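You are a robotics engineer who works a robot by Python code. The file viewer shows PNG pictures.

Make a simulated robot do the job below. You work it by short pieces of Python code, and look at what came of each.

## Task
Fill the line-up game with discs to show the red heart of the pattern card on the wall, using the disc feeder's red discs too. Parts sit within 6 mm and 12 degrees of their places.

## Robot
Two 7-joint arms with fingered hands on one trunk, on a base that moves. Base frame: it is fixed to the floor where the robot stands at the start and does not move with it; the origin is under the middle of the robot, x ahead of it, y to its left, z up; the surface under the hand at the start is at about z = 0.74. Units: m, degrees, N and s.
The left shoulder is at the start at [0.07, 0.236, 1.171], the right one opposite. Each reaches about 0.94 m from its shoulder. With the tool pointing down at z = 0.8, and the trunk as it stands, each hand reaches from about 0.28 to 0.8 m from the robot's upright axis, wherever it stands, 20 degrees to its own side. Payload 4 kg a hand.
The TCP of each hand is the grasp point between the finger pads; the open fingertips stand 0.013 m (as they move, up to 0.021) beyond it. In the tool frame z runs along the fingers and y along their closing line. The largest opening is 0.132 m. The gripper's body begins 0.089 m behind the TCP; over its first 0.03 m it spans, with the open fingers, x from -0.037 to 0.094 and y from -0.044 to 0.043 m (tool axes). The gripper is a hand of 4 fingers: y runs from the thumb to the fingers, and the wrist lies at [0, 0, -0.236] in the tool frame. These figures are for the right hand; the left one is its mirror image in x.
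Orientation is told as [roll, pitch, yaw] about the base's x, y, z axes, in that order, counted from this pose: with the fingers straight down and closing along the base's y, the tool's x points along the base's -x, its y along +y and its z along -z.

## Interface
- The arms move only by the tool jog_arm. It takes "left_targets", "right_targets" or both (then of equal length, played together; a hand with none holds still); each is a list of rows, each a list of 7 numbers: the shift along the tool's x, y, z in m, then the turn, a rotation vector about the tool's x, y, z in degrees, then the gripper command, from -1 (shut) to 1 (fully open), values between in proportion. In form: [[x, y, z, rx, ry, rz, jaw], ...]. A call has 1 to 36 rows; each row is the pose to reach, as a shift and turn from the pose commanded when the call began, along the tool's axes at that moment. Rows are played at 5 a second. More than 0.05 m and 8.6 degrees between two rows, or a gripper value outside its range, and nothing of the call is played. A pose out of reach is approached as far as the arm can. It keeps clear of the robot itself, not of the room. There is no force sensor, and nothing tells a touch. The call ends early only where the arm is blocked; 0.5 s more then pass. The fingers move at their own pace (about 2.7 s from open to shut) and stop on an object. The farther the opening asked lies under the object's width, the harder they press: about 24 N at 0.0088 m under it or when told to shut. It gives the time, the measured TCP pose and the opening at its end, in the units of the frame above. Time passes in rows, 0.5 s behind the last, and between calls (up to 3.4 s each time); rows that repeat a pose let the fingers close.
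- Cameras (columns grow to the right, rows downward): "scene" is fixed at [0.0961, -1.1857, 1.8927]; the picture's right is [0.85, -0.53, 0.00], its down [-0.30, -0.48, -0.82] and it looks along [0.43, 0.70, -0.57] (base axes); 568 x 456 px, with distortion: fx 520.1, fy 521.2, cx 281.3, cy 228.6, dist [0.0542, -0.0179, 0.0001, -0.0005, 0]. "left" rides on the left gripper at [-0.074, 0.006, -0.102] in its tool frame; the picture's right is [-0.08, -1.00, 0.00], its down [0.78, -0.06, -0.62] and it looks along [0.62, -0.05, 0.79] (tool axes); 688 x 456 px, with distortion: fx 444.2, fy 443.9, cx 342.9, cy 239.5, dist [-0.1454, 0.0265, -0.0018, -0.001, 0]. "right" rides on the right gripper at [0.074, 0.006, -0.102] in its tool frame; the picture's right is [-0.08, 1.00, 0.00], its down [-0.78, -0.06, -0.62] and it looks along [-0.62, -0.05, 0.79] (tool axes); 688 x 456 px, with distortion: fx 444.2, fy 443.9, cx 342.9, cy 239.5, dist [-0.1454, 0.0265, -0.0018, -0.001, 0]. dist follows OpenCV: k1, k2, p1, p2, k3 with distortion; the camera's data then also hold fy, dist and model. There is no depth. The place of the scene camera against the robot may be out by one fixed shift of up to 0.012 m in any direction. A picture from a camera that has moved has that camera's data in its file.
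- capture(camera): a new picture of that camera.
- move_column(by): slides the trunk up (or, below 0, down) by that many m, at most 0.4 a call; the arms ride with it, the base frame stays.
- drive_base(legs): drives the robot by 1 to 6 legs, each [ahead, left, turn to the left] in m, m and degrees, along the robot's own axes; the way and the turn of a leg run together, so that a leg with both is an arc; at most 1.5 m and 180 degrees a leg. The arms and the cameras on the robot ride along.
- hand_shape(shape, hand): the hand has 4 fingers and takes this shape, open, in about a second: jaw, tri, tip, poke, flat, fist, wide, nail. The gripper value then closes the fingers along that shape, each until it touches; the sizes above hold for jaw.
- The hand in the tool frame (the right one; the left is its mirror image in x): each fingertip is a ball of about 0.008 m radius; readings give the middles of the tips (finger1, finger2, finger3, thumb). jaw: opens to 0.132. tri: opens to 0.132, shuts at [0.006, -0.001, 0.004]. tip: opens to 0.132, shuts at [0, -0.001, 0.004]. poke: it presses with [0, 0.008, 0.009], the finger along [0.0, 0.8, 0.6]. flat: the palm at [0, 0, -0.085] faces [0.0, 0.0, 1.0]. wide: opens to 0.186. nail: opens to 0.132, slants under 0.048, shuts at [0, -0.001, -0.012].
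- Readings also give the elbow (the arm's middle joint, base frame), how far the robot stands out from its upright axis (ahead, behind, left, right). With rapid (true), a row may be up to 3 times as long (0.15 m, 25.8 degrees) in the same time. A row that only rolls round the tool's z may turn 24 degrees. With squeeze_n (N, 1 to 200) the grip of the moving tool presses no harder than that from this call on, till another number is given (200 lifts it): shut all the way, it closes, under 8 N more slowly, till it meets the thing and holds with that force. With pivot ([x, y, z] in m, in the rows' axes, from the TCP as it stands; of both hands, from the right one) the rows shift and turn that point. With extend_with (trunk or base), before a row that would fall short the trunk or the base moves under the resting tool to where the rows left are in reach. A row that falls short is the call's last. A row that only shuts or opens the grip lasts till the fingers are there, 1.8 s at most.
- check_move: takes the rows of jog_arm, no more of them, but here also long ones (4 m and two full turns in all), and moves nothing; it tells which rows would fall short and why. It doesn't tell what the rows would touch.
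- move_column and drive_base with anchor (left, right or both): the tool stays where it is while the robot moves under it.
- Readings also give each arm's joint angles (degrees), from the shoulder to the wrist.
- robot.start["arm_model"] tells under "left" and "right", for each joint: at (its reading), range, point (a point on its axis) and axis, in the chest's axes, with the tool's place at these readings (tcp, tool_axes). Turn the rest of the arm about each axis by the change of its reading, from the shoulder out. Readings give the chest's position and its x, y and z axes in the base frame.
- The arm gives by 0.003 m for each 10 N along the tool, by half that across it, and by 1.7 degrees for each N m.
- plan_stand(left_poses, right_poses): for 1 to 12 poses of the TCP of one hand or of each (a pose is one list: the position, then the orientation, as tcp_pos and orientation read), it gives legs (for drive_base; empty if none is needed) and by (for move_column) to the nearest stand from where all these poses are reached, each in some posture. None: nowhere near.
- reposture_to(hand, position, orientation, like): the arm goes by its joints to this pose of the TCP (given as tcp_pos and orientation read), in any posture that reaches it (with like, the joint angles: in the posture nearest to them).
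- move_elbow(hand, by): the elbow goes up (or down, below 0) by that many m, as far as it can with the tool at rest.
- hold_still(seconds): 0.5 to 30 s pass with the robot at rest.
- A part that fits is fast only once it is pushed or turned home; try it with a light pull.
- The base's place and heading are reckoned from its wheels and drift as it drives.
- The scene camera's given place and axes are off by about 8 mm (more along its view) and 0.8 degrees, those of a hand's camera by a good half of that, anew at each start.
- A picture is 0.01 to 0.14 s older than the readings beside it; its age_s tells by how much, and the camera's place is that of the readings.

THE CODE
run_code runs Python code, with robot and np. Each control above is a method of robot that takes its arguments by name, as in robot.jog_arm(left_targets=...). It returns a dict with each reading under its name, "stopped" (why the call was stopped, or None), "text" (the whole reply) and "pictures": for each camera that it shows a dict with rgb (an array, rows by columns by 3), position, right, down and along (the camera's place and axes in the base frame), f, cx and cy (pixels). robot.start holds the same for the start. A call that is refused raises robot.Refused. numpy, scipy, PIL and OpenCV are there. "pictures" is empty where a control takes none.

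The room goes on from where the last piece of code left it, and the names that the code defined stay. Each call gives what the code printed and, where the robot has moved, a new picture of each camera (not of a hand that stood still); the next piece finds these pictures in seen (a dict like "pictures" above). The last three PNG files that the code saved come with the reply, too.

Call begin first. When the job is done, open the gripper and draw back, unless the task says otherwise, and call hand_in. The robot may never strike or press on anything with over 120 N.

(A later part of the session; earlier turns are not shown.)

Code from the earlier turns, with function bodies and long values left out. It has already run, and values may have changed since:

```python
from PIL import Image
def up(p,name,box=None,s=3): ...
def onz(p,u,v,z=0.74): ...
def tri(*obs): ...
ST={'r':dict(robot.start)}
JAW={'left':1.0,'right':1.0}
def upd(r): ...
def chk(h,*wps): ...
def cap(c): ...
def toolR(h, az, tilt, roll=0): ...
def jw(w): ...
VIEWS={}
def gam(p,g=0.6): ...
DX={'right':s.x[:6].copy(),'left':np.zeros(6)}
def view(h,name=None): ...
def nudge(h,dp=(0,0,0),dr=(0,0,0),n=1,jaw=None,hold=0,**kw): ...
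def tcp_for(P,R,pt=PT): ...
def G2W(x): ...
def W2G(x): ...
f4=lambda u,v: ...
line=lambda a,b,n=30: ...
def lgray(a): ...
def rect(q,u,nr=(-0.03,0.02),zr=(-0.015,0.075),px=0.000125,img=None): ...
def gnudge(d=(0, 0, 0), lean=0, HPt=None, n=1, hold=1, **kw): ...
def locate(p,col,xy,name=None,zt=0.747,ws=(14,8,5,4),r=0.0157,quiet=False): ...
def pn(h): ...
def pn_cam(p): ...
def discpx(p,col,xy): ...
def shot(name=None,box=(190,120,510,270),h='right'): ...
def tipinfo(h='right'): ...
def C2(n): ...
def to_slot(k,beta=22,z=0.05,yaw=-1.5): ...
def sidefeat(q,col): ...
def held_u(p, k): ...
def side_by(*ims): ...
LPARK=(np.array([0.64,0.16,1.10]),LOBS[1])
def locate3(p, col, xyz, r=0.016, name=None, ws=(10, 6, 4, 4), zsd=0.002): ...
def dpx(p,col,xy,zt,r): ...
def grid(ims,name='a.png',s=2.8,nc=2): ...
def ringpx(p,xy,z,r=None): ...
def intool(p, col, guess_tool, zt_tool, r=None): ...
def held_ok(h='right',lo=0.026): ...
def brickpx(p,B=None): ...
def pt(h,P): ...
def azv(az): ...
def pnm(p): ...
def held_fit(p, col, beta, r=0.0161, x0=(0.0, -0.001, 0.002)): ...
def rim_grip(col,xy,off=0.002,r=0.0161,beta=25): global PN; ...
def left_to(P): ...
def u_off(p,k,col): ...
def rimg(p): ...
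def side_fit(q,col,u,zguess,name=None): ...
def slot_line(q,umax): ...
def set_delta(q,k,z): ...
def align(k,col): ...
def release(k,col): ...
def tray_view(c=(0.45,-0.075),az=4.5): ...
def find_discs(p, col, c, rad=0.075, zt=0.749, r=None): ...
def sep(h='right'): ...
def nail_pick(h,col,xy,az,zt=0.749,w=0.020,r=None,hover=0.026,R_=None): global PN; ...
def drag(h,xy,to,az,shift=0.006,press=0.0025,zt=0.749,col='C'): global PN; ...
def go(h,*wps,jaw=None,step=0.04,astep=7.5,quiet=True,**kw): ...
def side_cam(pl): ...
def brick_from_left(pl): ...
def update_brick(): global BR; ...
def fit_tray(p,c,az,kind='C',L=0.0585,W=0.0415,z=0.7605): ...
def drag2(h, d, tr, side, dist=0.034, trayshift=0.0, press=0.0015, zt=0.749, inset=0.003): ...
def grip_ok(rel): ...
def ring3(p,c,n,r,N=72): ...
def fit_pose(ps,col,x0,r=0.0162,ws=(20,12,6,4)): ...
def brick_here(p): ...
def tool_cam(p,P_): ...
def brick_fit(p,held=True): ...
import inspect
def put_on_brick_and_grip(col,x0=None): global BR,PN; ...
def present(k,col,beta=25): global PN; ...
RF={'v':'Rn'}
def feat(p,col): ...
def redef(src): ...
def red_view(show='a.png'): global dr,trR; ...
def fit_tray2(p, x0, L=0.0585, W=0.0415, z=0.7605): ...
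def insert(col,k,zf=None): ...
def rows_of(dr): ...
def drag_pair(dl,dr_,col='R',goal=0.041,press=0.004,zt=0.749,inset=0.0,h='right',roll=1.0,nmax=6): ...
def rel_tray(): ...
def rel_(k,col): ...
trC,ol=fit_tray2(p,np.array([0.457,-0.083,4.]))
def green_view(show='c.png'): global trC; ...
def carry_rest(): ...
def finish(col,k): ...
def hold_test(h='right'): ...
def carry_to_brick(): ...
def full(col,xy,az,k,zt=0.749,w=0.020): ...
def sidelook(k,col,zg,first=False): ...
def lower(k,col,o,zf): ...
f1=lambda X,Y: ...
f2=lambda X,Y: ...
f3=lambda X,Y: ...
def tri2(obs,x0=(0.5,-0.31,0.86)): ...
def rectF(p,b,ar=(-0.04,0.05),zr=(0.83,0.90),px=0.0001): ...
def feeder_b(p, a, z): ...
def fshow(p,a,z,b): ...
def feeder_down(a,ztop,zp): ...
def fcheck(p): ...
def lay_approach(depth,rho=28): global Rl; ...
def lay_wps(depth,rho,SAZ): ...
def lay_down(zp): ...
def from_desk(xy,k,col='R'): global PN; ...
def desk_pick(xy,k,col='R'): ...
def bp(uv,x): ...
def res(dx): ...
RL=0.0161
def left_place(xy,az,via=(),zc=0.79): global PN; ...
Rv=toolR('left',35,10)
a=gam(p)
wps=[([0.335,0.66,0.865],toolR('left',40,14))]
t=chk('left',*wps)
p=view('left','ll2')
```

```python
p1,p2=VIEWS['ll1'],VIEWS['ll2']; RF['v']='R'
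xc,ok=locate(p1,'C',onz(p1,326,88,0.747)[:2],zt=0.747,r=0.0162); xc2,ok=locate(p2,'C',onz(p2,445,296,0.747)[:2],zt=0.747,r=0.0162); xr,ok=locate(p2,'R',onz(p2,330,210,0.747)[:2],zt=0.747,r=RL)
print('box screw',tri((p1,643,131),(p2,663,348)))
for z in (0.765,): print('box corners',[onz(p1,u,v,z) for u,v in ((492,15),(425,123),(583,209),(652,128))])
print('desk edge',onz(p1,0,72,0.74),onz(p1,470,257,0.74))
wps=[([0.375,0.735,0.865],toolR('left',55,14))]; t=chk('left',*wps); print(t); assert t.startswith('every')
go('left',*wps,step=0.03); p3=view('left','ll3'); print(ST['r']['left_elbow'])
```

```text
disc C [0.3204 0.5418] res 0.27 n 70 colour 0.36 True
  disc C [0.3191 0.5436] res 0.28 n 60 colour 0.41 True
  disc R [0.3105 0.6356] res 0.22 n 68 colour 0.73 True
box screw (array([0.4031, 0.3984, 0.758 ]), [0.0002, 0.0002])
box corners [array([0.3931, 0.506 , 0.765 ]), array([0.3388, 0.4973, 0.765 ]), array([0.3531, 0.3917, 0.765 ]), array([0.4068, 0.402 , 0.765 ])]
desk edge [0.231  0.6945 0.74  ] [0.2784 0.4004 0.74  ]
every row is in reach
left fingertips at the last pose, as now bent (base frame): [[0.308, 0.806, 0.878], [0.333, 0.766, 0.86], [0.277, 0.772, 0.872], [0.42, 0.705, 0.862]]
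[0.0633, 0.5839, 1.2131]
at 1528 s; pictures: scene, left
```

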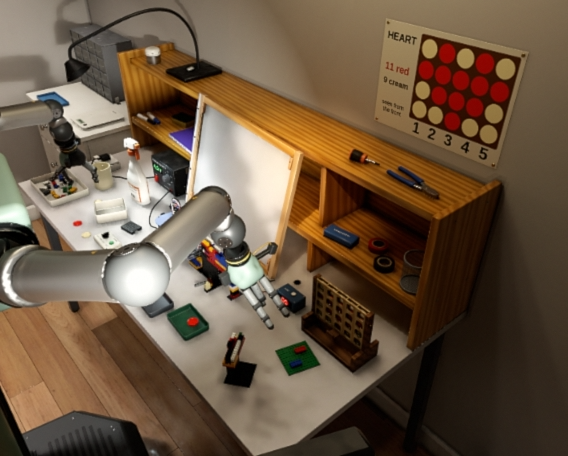

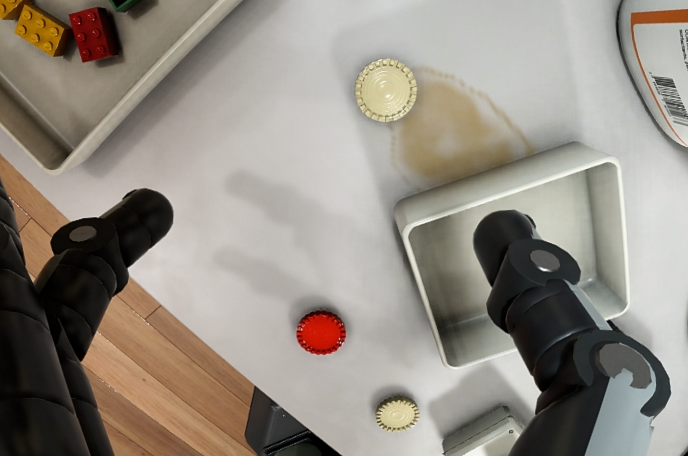

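```python
xc3,ok=locate(p3,'C',onz(p3,386,91,0.747)[:2],zt=0.747,r=0.0162)
print(tri((p2,479,199),(p3,448,368)),tri((p2,672,76),(p3,630,311)))
zb=tri((p2,479,199),(p3,448,368))[0][2]
print('bin',[onz(p3,u,v,zb) for u,v in ((400,228),(617,158))])
print('brick tray',tri((p2,3,82),(p3,55,172)),[onz(p3,u,v,0.77) for u,v in ((55,172),(222,0))])
sc=cap('scene'); print('cup rim',[onz(sc,u,v,0.83) for u,v in ((91,166),(111,164),(101,161),(101,169))]); print('bottle',onz(p3,625,40,0.75),onz(p3,688,145,0.75))
up(gam(sc)[130:250,20:180],'a.png',None,6)
```

```text
disc C [0.4185 0.7477] res 0.27 n 76 colour 0.4 True
(array([0.3749, 0.5952, 0.7799]), [0.0005, 0.0005]) (array([0.4841, 0.5743, 0.7815]), [0.0007, 0.0007])
bin [array([0.3914, 0.6904, 0.7799]), array([0.5032, 0.6673, 0.7799])]
brick tray (array([0.254 , 0.8058, 0.7703]), [0.0009, 0.0009]) [array([0.2527, 0.8062, 0.77  ]), array([0.3752, 0.8229, 0.77  ])]
cup rim [array([0.4622, 0.9684, 0.83  ]), array([0.5408, 0.9425, 0.83  ]), array([0.5121, 0.9931, 0.83  ]), array([0.4908, 0.9189, 0.83  ])]
bottle [0.5423 0.7098 0.75  ] [0.5612 0.6355 0.75  ]
at 1528 s; pictures: a.png
```

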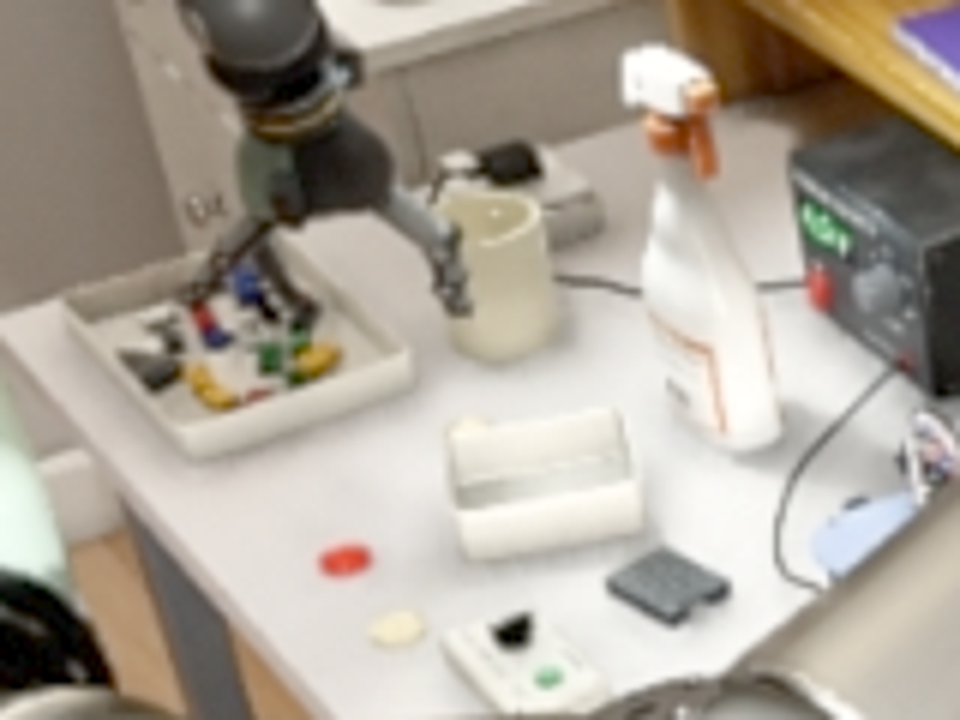

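```python
PN=np.array([0.0,-0.0015,0.0138]); R100=toolR('left',100,0); ZC=0.803
LV=lambda x,y,az:([x,y,ZC],toolR('left',az,0))
via3=[LV(0.355,0.735,95),LV(0.335,0.66,80),LV(0.345,0.565,60),LV(0.425,0.535,45),LV(0.44,0.42,30),LV(0.42,0.25,15),LV(0.41,0.13,7)]
wps=[([0.40,0.74,0.86],R100),(tcp_for([*xc3,0.80],R100,PN),R100)]
t=chk('left',*wps,(tcp_for([*xc3,0.742],R100,PN),R100),([*xc3,ZC],R100),*via3); print(t); assert t.startswith('every')
go('left',*wps,step=0.02,jaw=jw(0.02)); print(ST['r']['left_elbow'])
```

```text
every row is in reach
left fingertips at the last pose, as now bent (base frame): [[0.421, 0.226, 0.81], [0.403, 0.18, 0.797], [0.375, 0.226, 0.815], [0.417, 0.074, 0.799]]
[0.213, 0.555, 1.1975]
at 1531 s; pictures: scene, left
```

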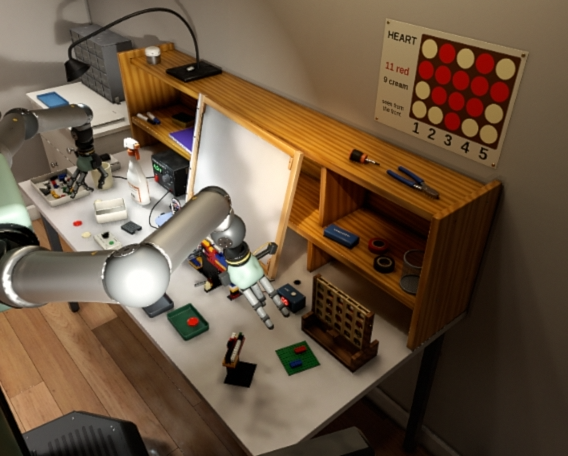

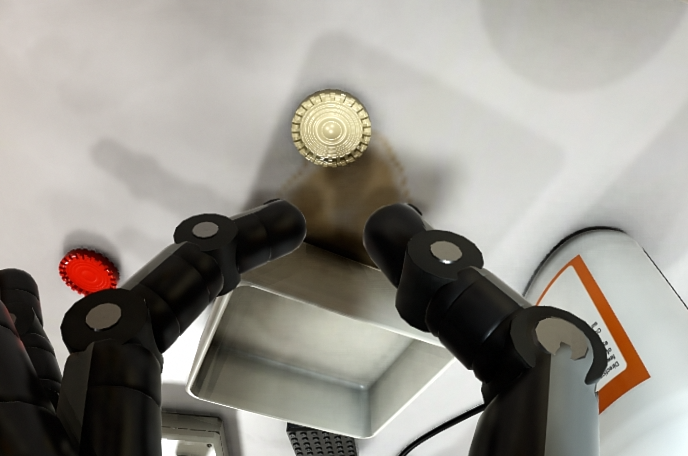

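```python
ok,ims=nail_pick('left','C',xc3,100,zt=0.747,r=0.0162); print(ok)
if ok: print(hold_test('left'))
grid(ims,s=1.2)
```

```text
landed [0.4179 0.7504 0.7418] [0.4152 0.7493 0.7437] disc in tool [ 0.0023 -0.002 ] True sep 0.0379
  landed [0.4182 0.7492 0.7439] [0.4166 0.7483 0.7455] disc in tool [ 0.0006 -0.0012] True sep 0.0378
  sep closed 0.03 lifted 0.03
True
  hold test 0.03 0.03
True
at 1546 s; pictures: scene, left, a.png
```

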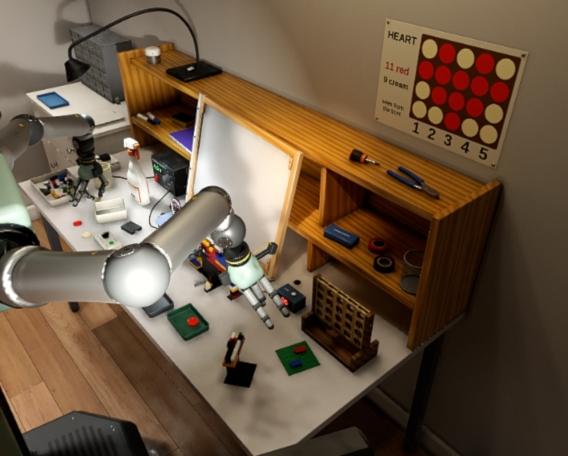

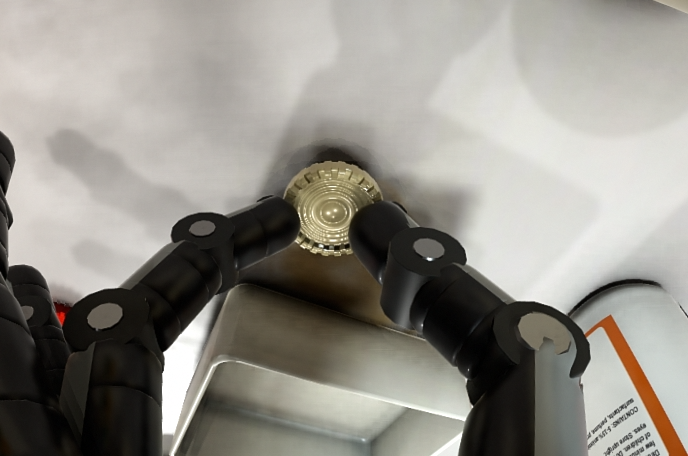

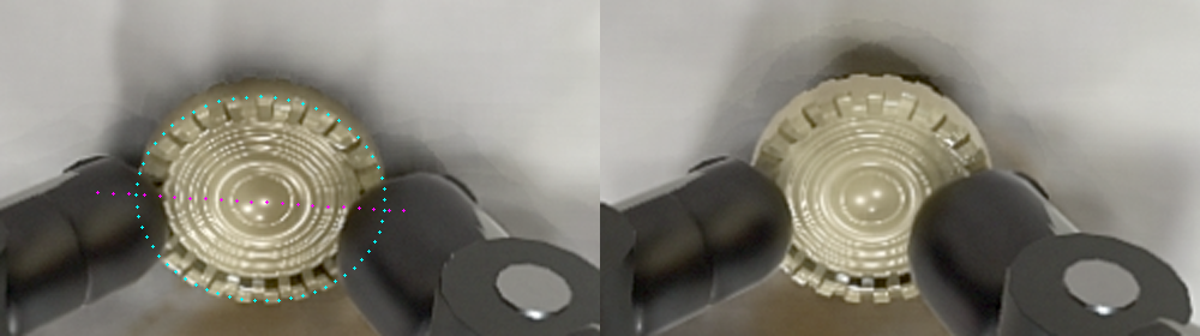

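```python
left_place([0.418,0.0716],7,via=via3,zc=ZC)
```

```text
set down at [0.4184 0.07   0.7483] [0.4193 0.0715 0.7509]
at 1570 s; pictures: scene, left
```

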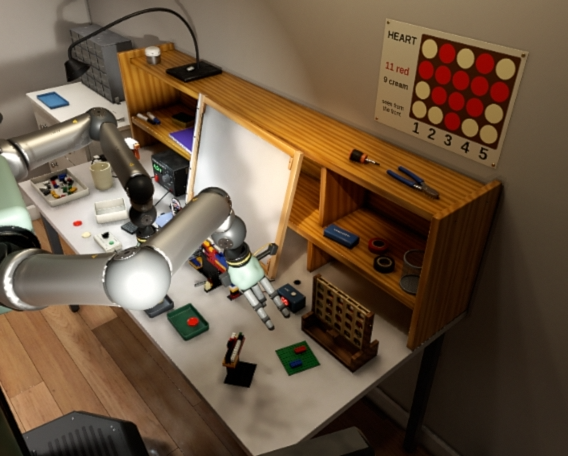

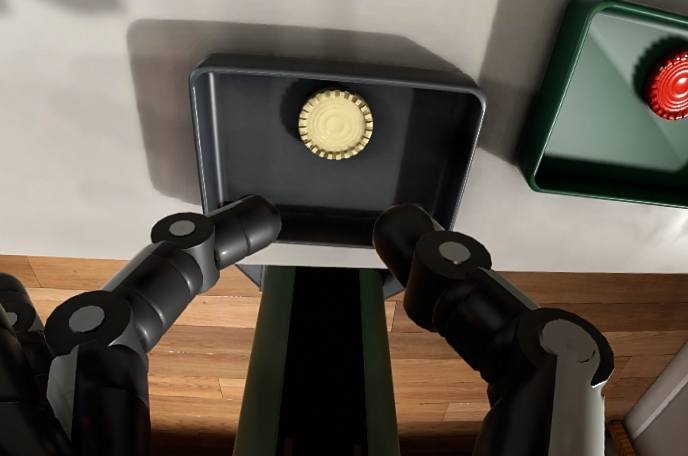

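```python
def left_fetch(col,xy,az,r):
    global PN
    PN=np.array([0.0,-0.0015,0.0138]); R_=toolR('left',az,0)
    wps=[([0.40,0.12,0.85],toolR('left',7,0)),([0.37,0.30,0.85],toolR('left',18,0)),([0.32,0.53,0.85],toolR('left',max(30,az-8),0)),(tcp_for([*xy,0.81],R_,PN),R_)]
    t=chk('left',*wps,(tcp_for([*xy,0.742],R_,PN),R_)); assert t.startswith('every'),t
    go('left',*wps,step=0.03,jaw=jw(0.02)); RF['v']='R'
    ok,ims=nail_pick('left',col,xy,az,zt=0.747,r=r); grid(ims,s=1.2)
    return ok and hold_test('left')
print(left_fetch('R',xr,35,RL))
```

```text
landed [0.312  0.6339 0.7427] [0.3099 0.6365 0.7443] disc in tool [ 0.0011 -0.0018] True sep 0.0376
  sep closed 0.0295 lifted 0.0295
  hold test 0.0295 0.0295
True
at 1588 s; pictures: scene, left, a.png
```

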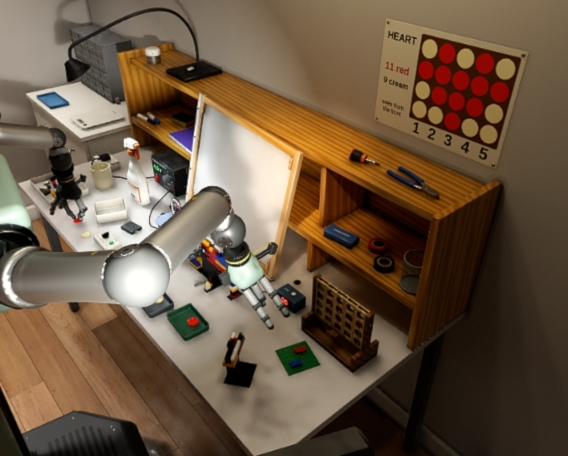

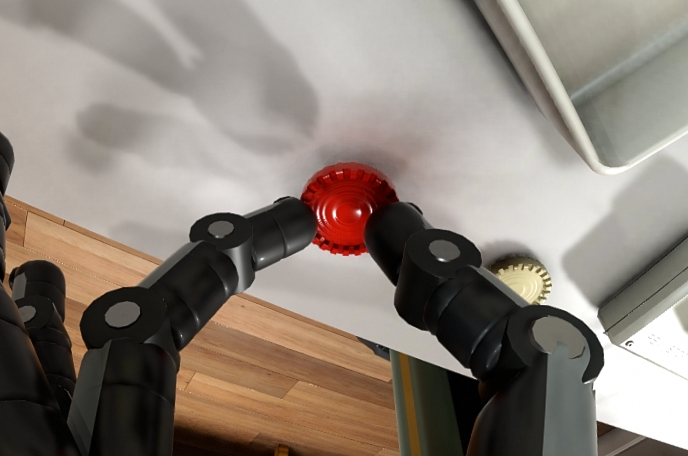

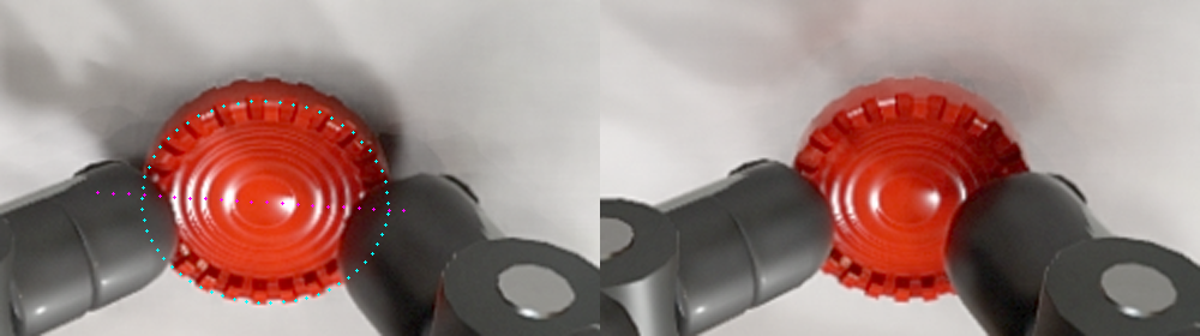

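```python
T0=np.array(ST['r']['left_fingertips'])[[1,3]]
nudge('left',[0.005,0,0],[0,0,25],n=5,hold=1); nudge('left',[0,0.01,0.003],[0,0,-20],n=4,hold=1); nudge('left',[0,-0.01,0],n=1,hold=6)
T1=np.array(ST['r']['left_fingertips'])[[1,3]]; print(T0,T1); assert np.abs(T1-T0).max()<0.001
left_place([0.4375,-0.074],5.7,via=[LV(0.345,0.565,45),LV(0.425,0.535,40),LV(0.44,0.42,30),LV(0.42,0.25,15),([0.41,0.12,0.793],toolR('left',7,0)),([0.43,0.0,0.79],toolR('left',6,0))],zc=ZC)
```

```text
[[ 0.0003  0.0096  0.0052]
 [ 0.     -0.0199  0.0042]] [[ 0.0003  0.0096  0.0052]
 [ 0.     -0.0199  0.0042]]
  set down at [ 0.437  -0.0738  0.7487] [ 0.4371 -0.073   0.7502]
at 1616 s; pictures: scene, left
```

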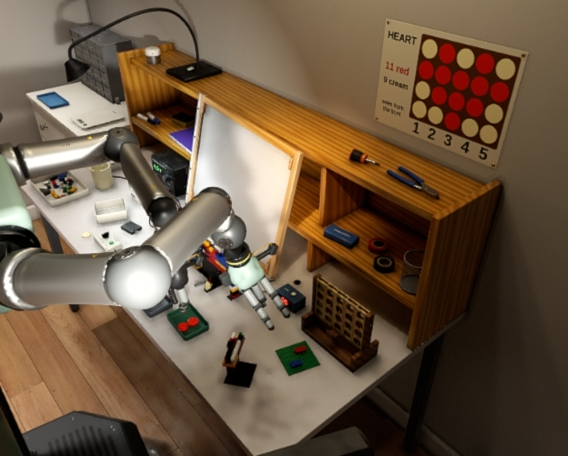

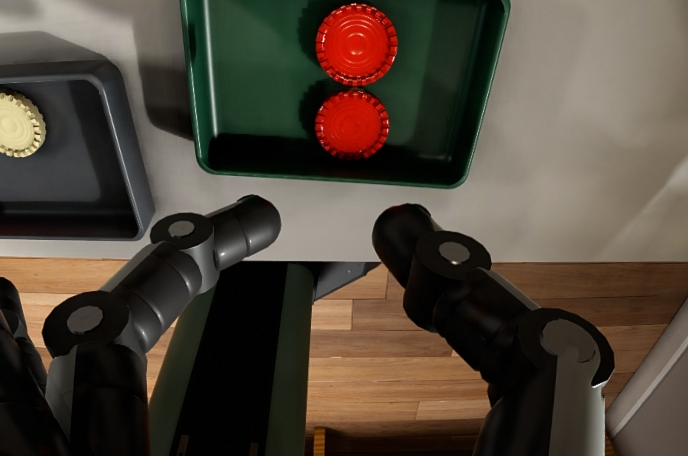

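```python
ok=left_fetch('C',(xc+xc2)/2,60,0.0162); print(ok); assert ok
T0=np.array(ST['r']['left_fingertips'])[[1,3]]
nudge('left',[0.003,0,0.003],[0,0,20],n=4,hold=1); nudge('left',[0,0.01,0.003],[0,0,-20],n=4,hold=4)
T1=np.array(ST['r']['left_fingertips'])[[1,3]]; print(T0,T1); assert np.abs(T1-T0).max()<0.001
left_place([0.3815,0.0672],7,via=[LV(0.36,0.55,55),LV(0.425,0.535,45),LV(0.44,0.42,30),LV(0.42,0.25,15),([0.40,0.13,0.793],toolR('left',7,0))],zc=ZC)
```

```text
landed [0.3206 0.5448 0.7426] [0.3192 0.5444 0.7442] disc in tool [ 0.0015 -0.0013] True sep 0.038
  sep closed 0.0327 lifted 0.0327
  hold test 0.0327 0.0327
True
[[-0.0006  0.0154  0.004 ]
 [ 0.     -0.0173  0.0034]] [[-0.0006  0.0154  0.004 ]
 [ 0.     -0.0173  0.0034]]
  set down at [0.381  0.0664 0.749 ] [0.382  0.0678 0.7493]
at 1656 s; pictures: scene, left, a.png
```

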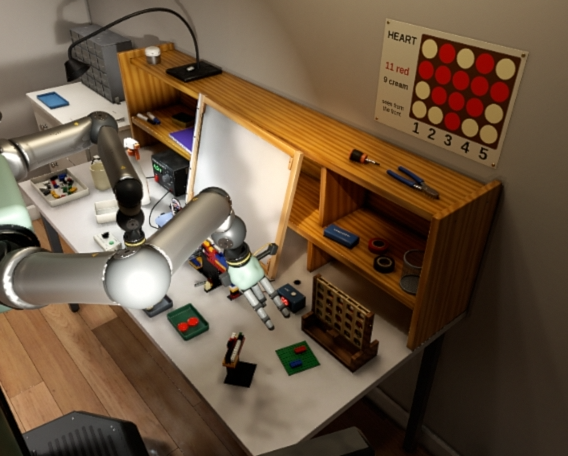

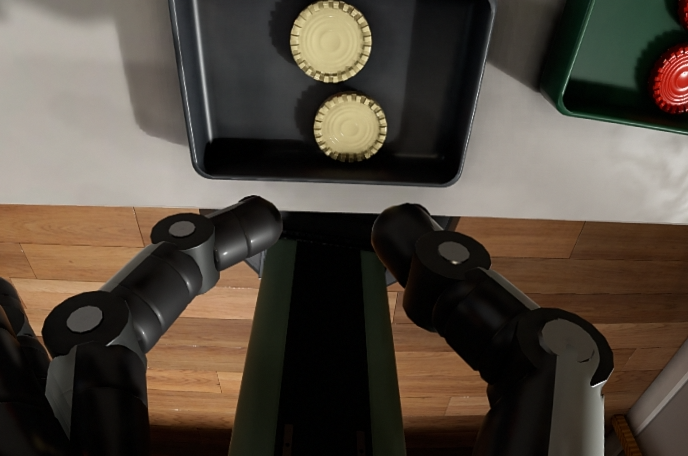

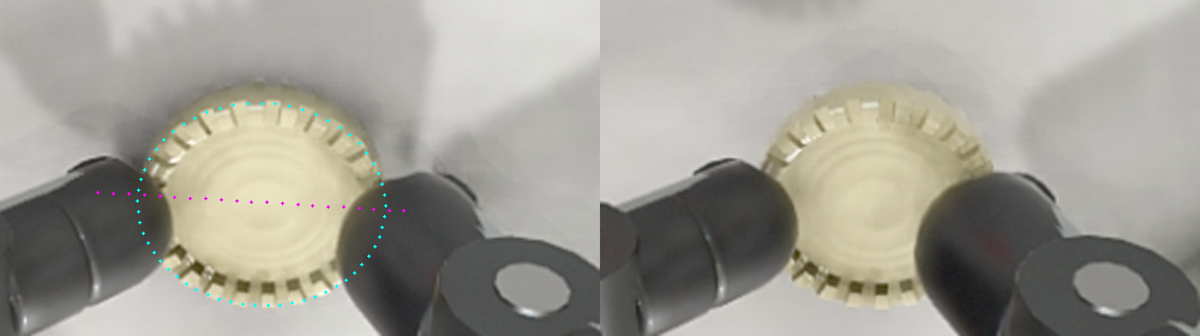

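```python
DXLEFT=DX['left'].copy(); DX['left']=np.zeros(6)
R_=toolR('left',0,0)
wps=[([0.39,0.10,0.87],R_),([0.42,0.25,0.95],R_)]; t=chk('left',*wps); assert t.startswith('every'),t
go('left',*wps,step=0.035)
r=upd(robot.hand_shape(shape='jaw',hand='left')); JAW['left']=1.0
wps=[([0.50,0.24,1.06],toolR('left',-40,40)),LPARK]; t=chk('left',*wps); assert t.startswith('every'),t
go('left',*wps,step=0.035); print(ST['r']['left_joint angles'],ST['r']['left_elbow'])
go('right',([0.50,-0.15,0.96],toolR('right',4,12)),step=0.035)
dc,drr=green_view()
```

```text
[108.1, 69.9, -118.0, 120.0, -3.1, -6.6, -111.6] [0.212, 0.5522, 1.2472]
  tray [ 0.4566 -0.0717  5.4273] shift [0.003 0.003] cream [] red [array([ 0.47  , -0.0769]), array([ 0.4361, -0.0816])] [array([ 0.0128, -0.0064]), array([-0.0214, -0.0079])]
at 1667 s; pictures: scene, right, left, c.png
```

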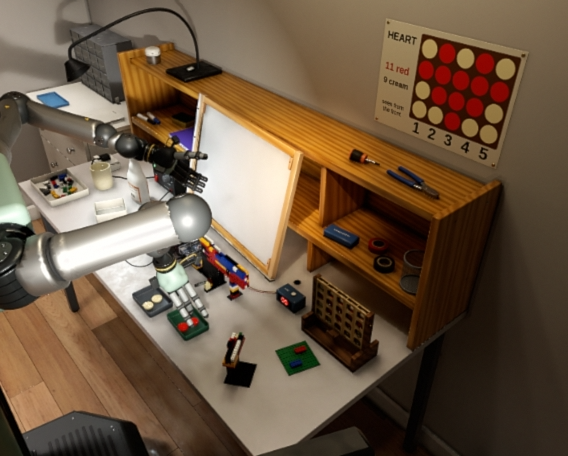

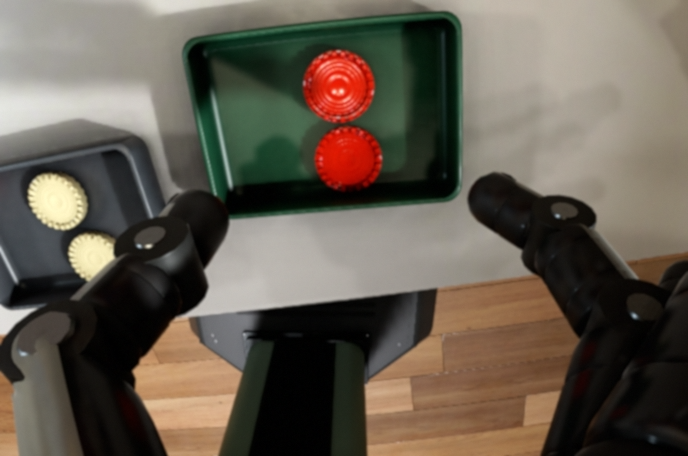

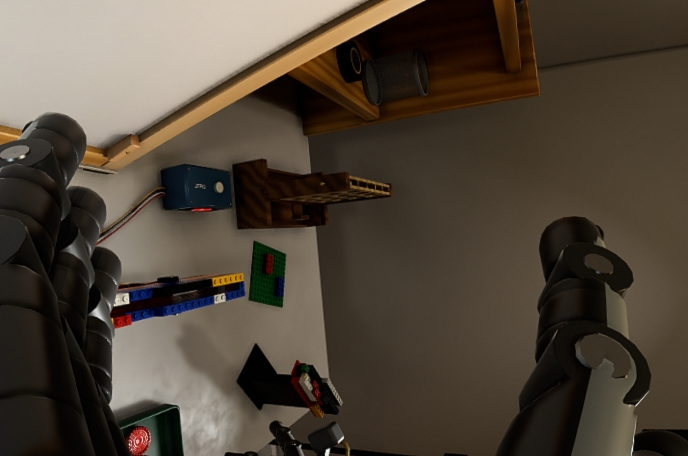

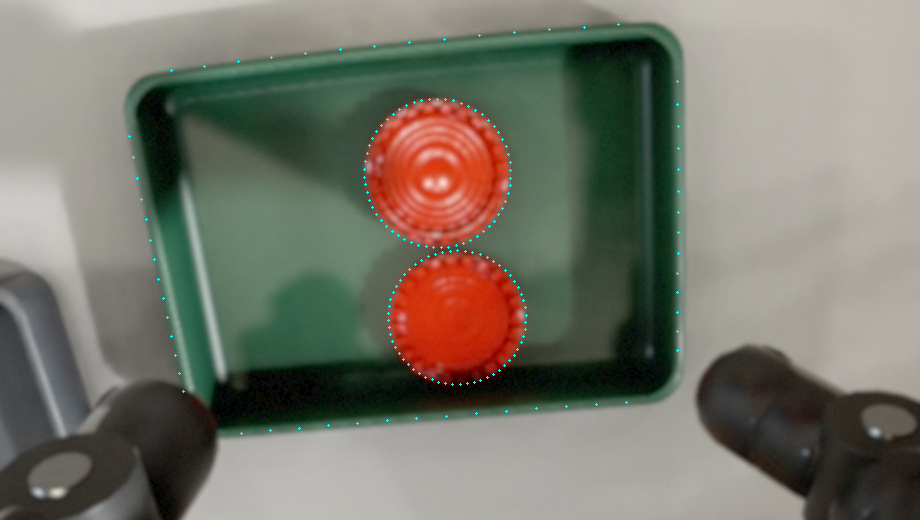

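```python
full('R',drr[1],5.4,2)
```

```text
landed [ 0.4362 -0.0812  0.7477] [ 0.4374 -0.0814  0.7483] disc in tool [ 0.0003 -0.0007] True sep 0.0382
  sep closed 0.0309 lifted 0.0298
  hold test 0.0298 0.0122
pick failed
at 1680 s; pictures: scene, right, a.png
```

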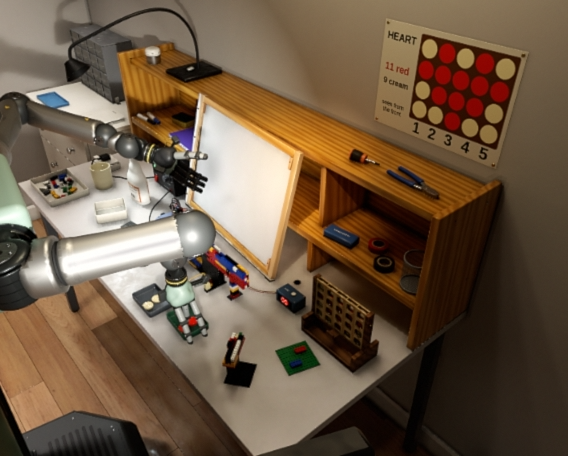

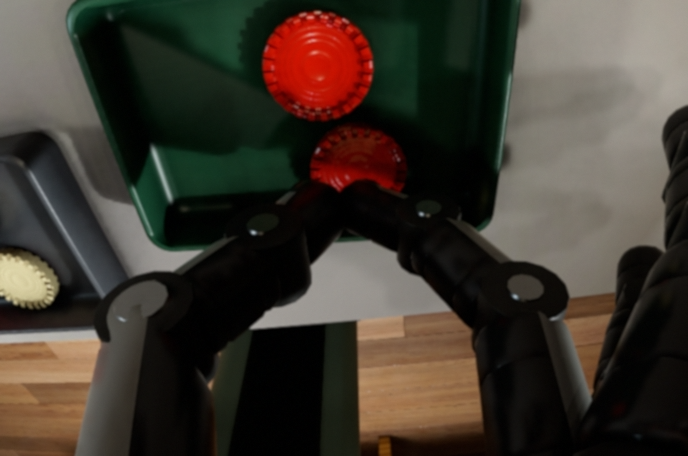

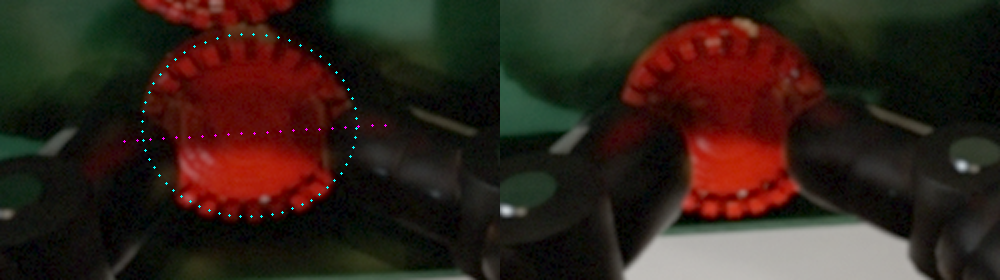

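```python
nudge('right',[0,0,0.015],n=2,jaw=jw(0.02))
dc,drr=green_view(); d=min(drr,key=lambda d:d[0])
full('R',d,5.4,2)
```

```text
tray [ 0.4555 -0.0713  6.6132] shift [0.0019 0.0034] cream [] red [array([ 0.4705, -0.0745]), array([ 0.4363, -0.0878])] [array([ 0.0145, -0.0048]), array([-0.021 , -0.0141])]
  landed [ 0.4355 -0.0861  0.7473] [ 0.4367 -0.0859  0.7469] disc in tool [0.0037 0.0007] True sep 0.0369
  landed [ 0.4368 -0.0864  0.747 ] [ 0.4378 -0.0865  0.7475] disc in tool [ 0.0002 -0.0009] True sep 0.0372
  sep closed 0.0324 lifted 0.0311
  hold test 0.0311 0.0139
pick failed
at 1698 s; pictures: scene, right, c.png, a.png
```

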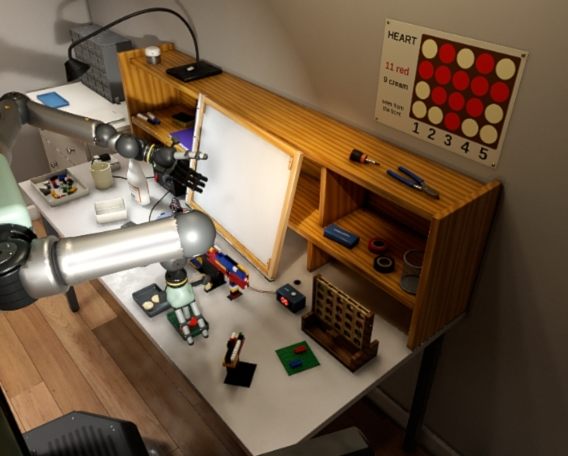

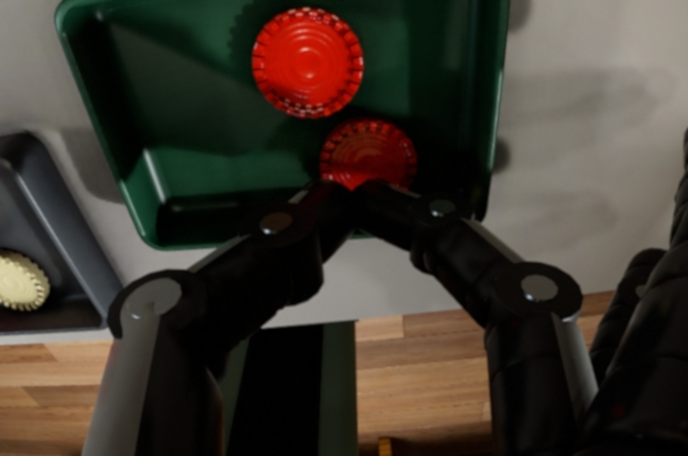

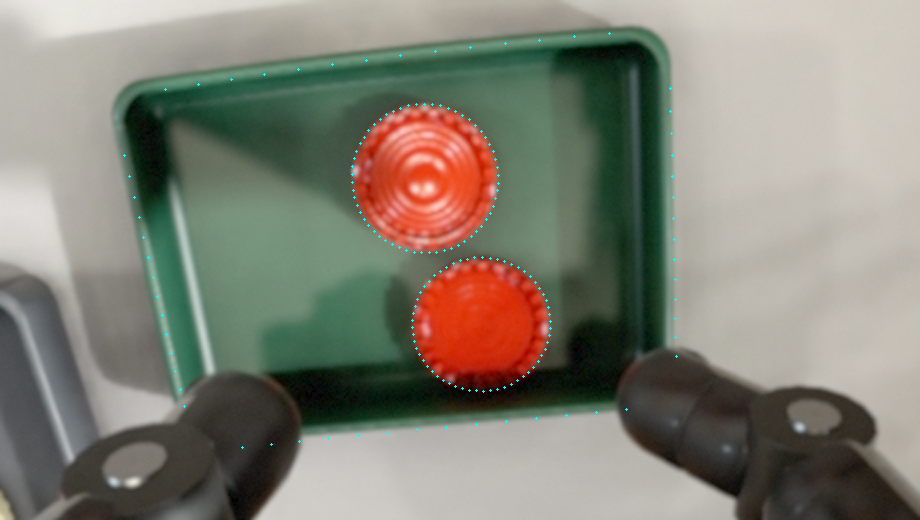

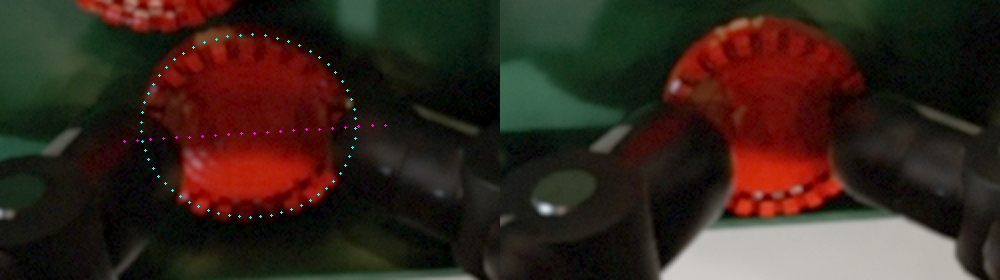

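```python
s=inspect.getsource(nail_pick)
s=s.replace("nudge(h,[0,0,0.009],n=5,hold=0); nudge(h,[0,0,0.008],n=2,hold=2)","aw=np.r_[AWAY['v'],0]; nudge(h,aw*0.6+[0,0,0.0045],n=4,hold=0); nudge(h,aw*0.4+[0,0,0.0045],n=3,hold=0); nudge(h,[0,0,0.008],n=2,hold=2); AWAY['v']=np.zeros(2)")
AWAY={'v':np.zeros(2)}; redef(s)
nudge('right',[0,0,0.015],n=2,jaw=jw(0.02))
dc,drr=green_view(); d=max(drr,key=lambda d:d[0])
full('R',d,6,2)
```

```text
tray [ 0.458  -0.0702  5.4916] shift [0.0044 0.0045] cream [] red [array([ 0.4712, -0.0752]), array([ 0.4388, -0.0943])] [array([ 0.0126, -0.0062]), array([-0.0214, -0.0221])]
  landed [ 0.4684 -0.0744  0.746 ] [ 0.4697 -0.0731  0.7481] disc in tool [ 0.     -0.0006] True sep 0.0376
  stalled at 0.0336
  sep closed 0.0309 lifted 0.0309
  hold test 0.0309 0.0309
  sep 0.0309  0.0309   w 0.0126 sep 0.0309 f [-0.0003  0.0202  0.0046] t [ 0.     -0.0107  0.0036] spare 0.0904 pn [ 0.6862 -0.3389  0.7777]
  brick [ 0.6841 -0.3377] 0.26 23 err [-0.0011 -0.0016 -0.0102]
  brick [ 0.6841 -0.3377] 0.35 4 err [ 0.0023 -0.0001  0.0014]
  on brick, off by [-2.1 -0.2]
  disc [ 0.6827 -0.3388  0.7614] 0.75 err [ 0.0007 -0.0013 -0.0131] px [337.7247 182.9221] 104.7
  disc [ 0.6837 -0.3371  0.7608] 0.83 err [ 0.0005  0.0014 -0.0005] px [347.0484 220.6195] 108.6
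   w 0.0258 sep 0.0445 f [0.0006 0.0219 0.0059] t [-0.0003 -0.0226  0.0038] spare 0.0919 pn [ 0.6816 -0.3371  0.7672]
  in hand [-0.0047 -0.0014 -0.0007] 0.77
  slot line 0.2 mm from 31 shift [-0.1159  0.2156]
  side {'n': -0.0002, 'z': 0.0496, 'lean': 0.431, 'thick': 0.0069, 'len': 0.0071} hand [-0.034  -0.0004  0.051 ]
  side {'n': -0.0003, 'z': 0.0232, 'lean': -0.1975, 'thick': 0.0069, 'len': 0.0078} u -0.001
  side {'n': -0.0004, 'z': 0.0183, 'lean': -0.9162, 'thick': 0.0073, 'len': 0.008}
  side {'n': -0.0004, 'z': 0.0133, 'lean': 0.8058, 'thick': 0.0069, 'len': 0.0081}
  side {'n': -0.0001, 'z': 0.0082, 'lean': -2.8466, 'thick': 0.0069, 'len': 0.0079}
  tips z [0.0097 0.0099]
   w 0.0257 sep 0.0445 f [0.0006 0.0219 0.0059] t [-0.0003 -0.0226  0.0038] spare 0.0929 pn [ 0.7914 -0.3258  0.935 ]
at 1755 s; pictures: scene, right, left, c.png, a.png
```

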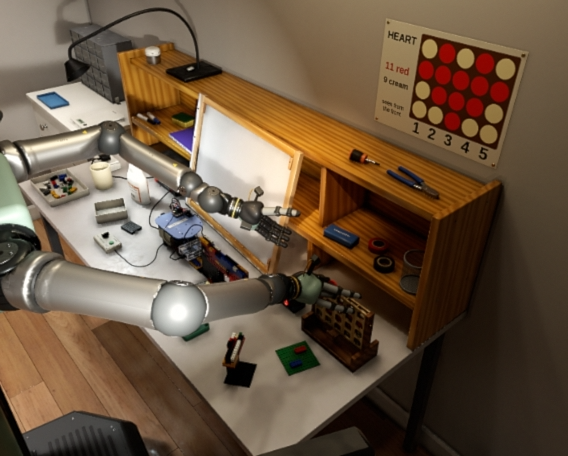

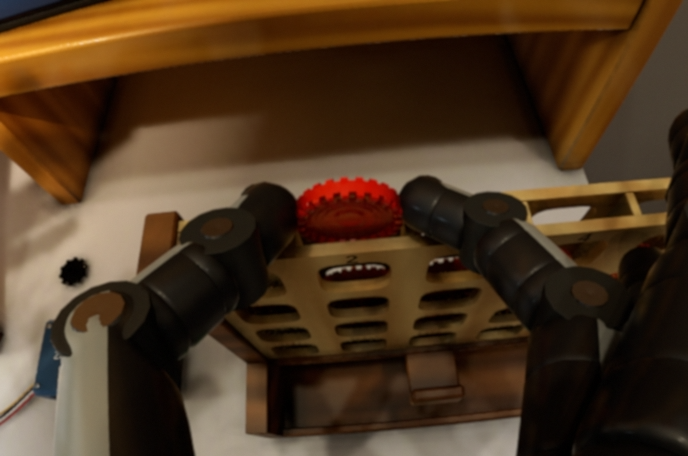

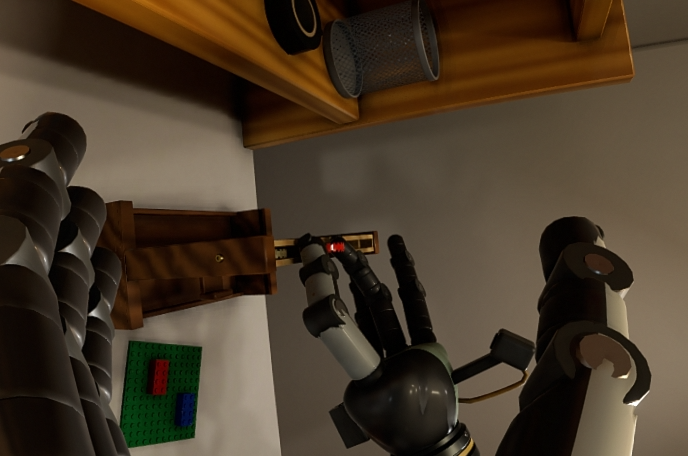

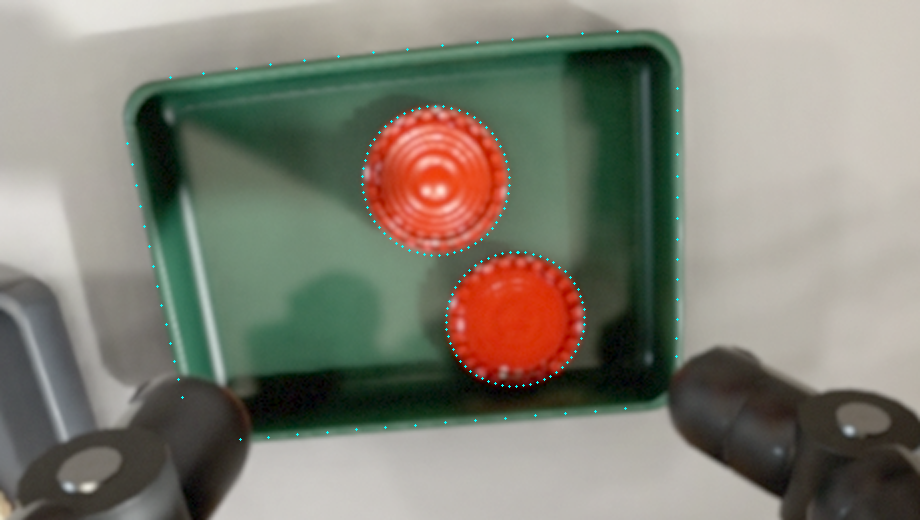

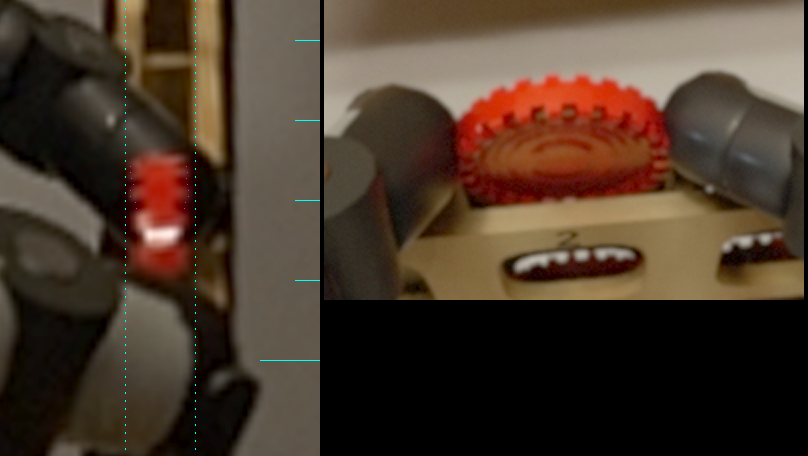

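```python
rel_(2,'R')
dc,drr=green_view()
ims=drag2('right',drr[0],trC,'finger',dist=0.020,trayshift=-0.003); grid(ims,s=1.2)
dc,drr=green_view()
```

```text
colour left between the fingers 0.11
  placed {1: ['C', 'C', 'R', 'C'], 2: ['C', 'R', 'R', 'R'], 3: ['R', 'R', 'R'], 4: ['C', 'R', 'R'], 5: ['C', 'C', 'R']}
  brick shift [ 1.2 -5.6] turn -0.2
  tray [ 0.4565 -0.0747  4.8204] shift [ 0.0029 -0.    ] cream [] red [array([ 0.4382, -0.0988])] [array([-0.0203, -0.0225])]
  pressed [[ 0.4391 -0.0959  0.7587]
 [ 0.4322 -0.0053  0.7608]] 0.09079999999999999
  dragged [[ 0.4373 -0.0742  0.7585]
 [ 0.4315 -0.0046  0.7608]] None
  tray [ 0.4543 -0.0815  6.5831] shift [ 0.0007 -0.0068] cream [] red [array([ 0.4341, -0.0833])] [array([-0.0203,  0.0005])]
at 1775 s; pictures: scene, right, left, b.png, a.png, c.png
```

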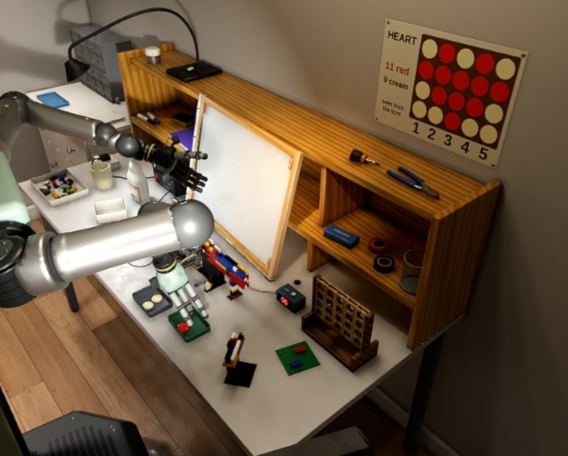

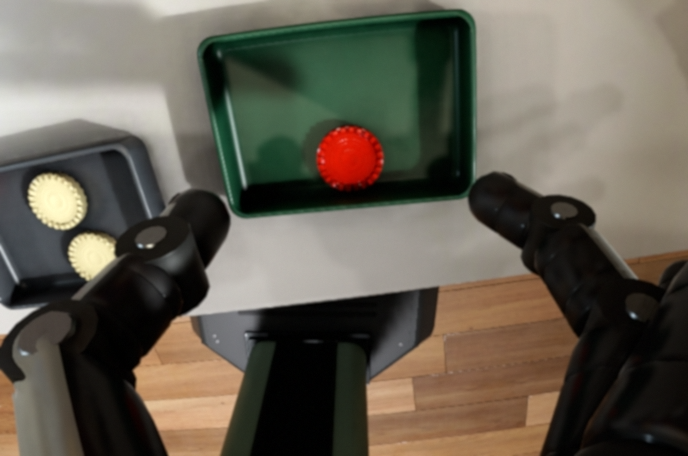

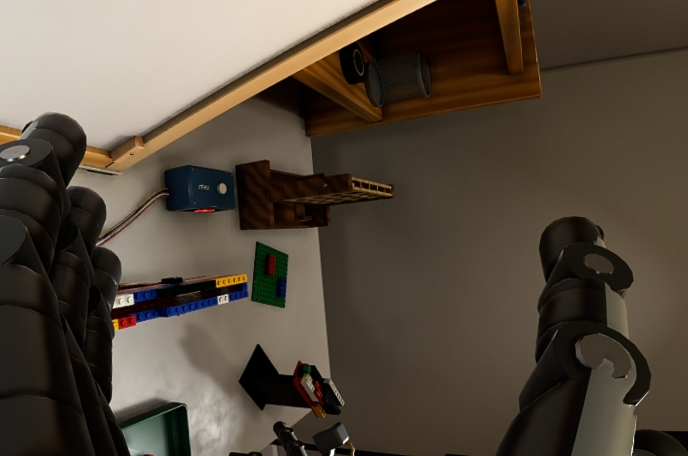

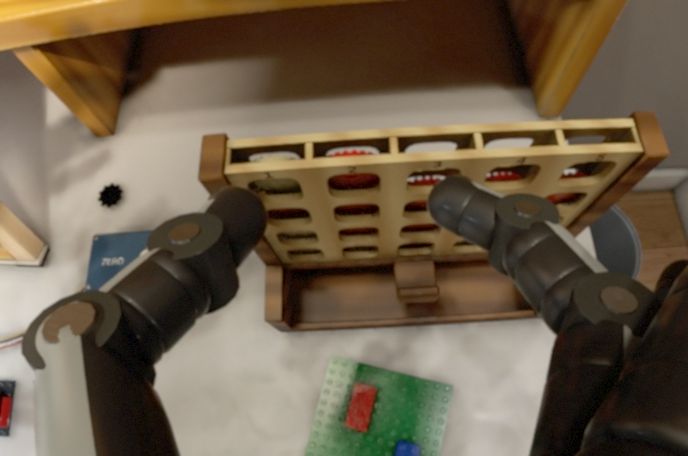

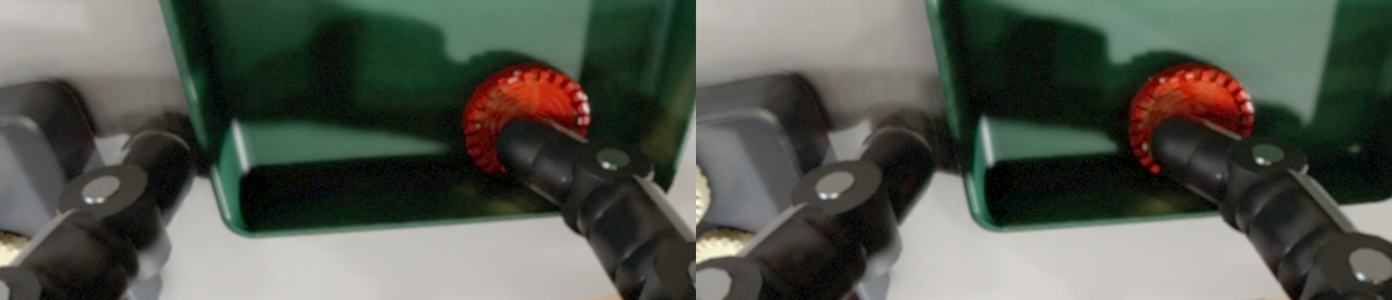

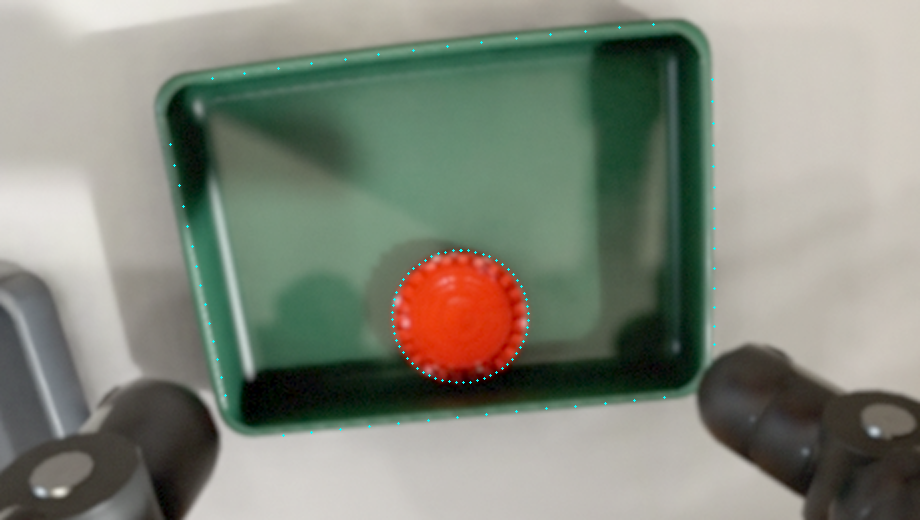

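```python
AWAY['v']=azv(6.5)[:2]*0.010
full('R',drr[0],6.5,4)
```

```text
landed [ 0.4363 -0.0829  0.7474] [ 0.4359 -0.0818  0.7472] disc in tool [0.001  0.0012] True sep 0.0366
  landed [ 0.4349 -0.0823  0.7469] [ 0.4368 -0.0831  0.7475] disc in tool [-0.0001 -0.0014] True sep 0.0374
  sep closed 0.0301 lifted 0.0295
  hold test 0.0295 0.0295
  sep 0.0295  0.0295   w 0.0127 sep 0.0299 f [0.     0.0207 0.0051] t [ 0.     -0.0092  0.0037] spare 0.0899 pn [ 0.6838 -0.339   0.7783]
  brick [ 0.6829 -0.338 ] 0.09 17 err [ 0.0008 -0.001  -0.0104]
  brick [ 0.6829 -0.338 ] 0.68 8 err [ 0.0014 -0.0012 -0.0011]
  on brick, off by [-0.  -1.1]
  disc [ 0.6819 -0.3387  0.7612] 0.75 err [-0.0008 -0.     -0.0115] px [343.9644 186.1198] 105.7
  disc [ 0.6844 -0.3377  0.7619] 0.8 err [ 0.0007 -0.0002 -0.0008] px [342.0876 218.8411] 109.1
   w 0.0261 sep 0.0455 f [0.     0.0214 0.0055] t [-0.0002 -0.0241  0.0035] spare 0.0919 pn [ 0.6805 -0.3386  0.7685]
  in hand [-0.0051 -0.0003 -0.0027] 0.85
  slot line 0.9 mm from 55 shift [ 0.4795 -3.5099]
  side {'n': 0.0017, 'z': 0.0467, 'lean': 2.2345, 'thick': 0.0067, 'len': 0.0061} hand [0.0369 0.0025 0.05  ]
  side {'n': -0.0008, 'z': 0.0231, 'lean': -0.3999, 'thick': 0.0068, 'len': 0.0075} u -0.002
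  side {'n': -0.0001, 'z': 0.0229, 'lean': 0.5348, 'thick': 0.007, 'len': 0.0073} u 0.0002
  side {'n': 0.0, 'z': 0.0182, 'lean': -0.0, 'thick': 0.0069, 'len': 0.0071}
  side {'n': -0.0007, 'z': 0.0147, 'lean': -0.8967, 'thick': 0.0069, 'len': 0.0074}
  side {'n': 0.0004, 'z': 0.0063, 'lean': 0.5221, 'thick': 0.0073, 'len': 0.0078}
  tips z [0.0078 0.0089]
   w 0.0263 sep 0.0462 f [-0.0001  0.0221  0.0064] t [-0.0002 -0.0241  0.0035] spare 0.0919 pn [ 0.8036 -0.3994  0.9338]
at 1833 s; pictures: scene, right, left, a.png
```

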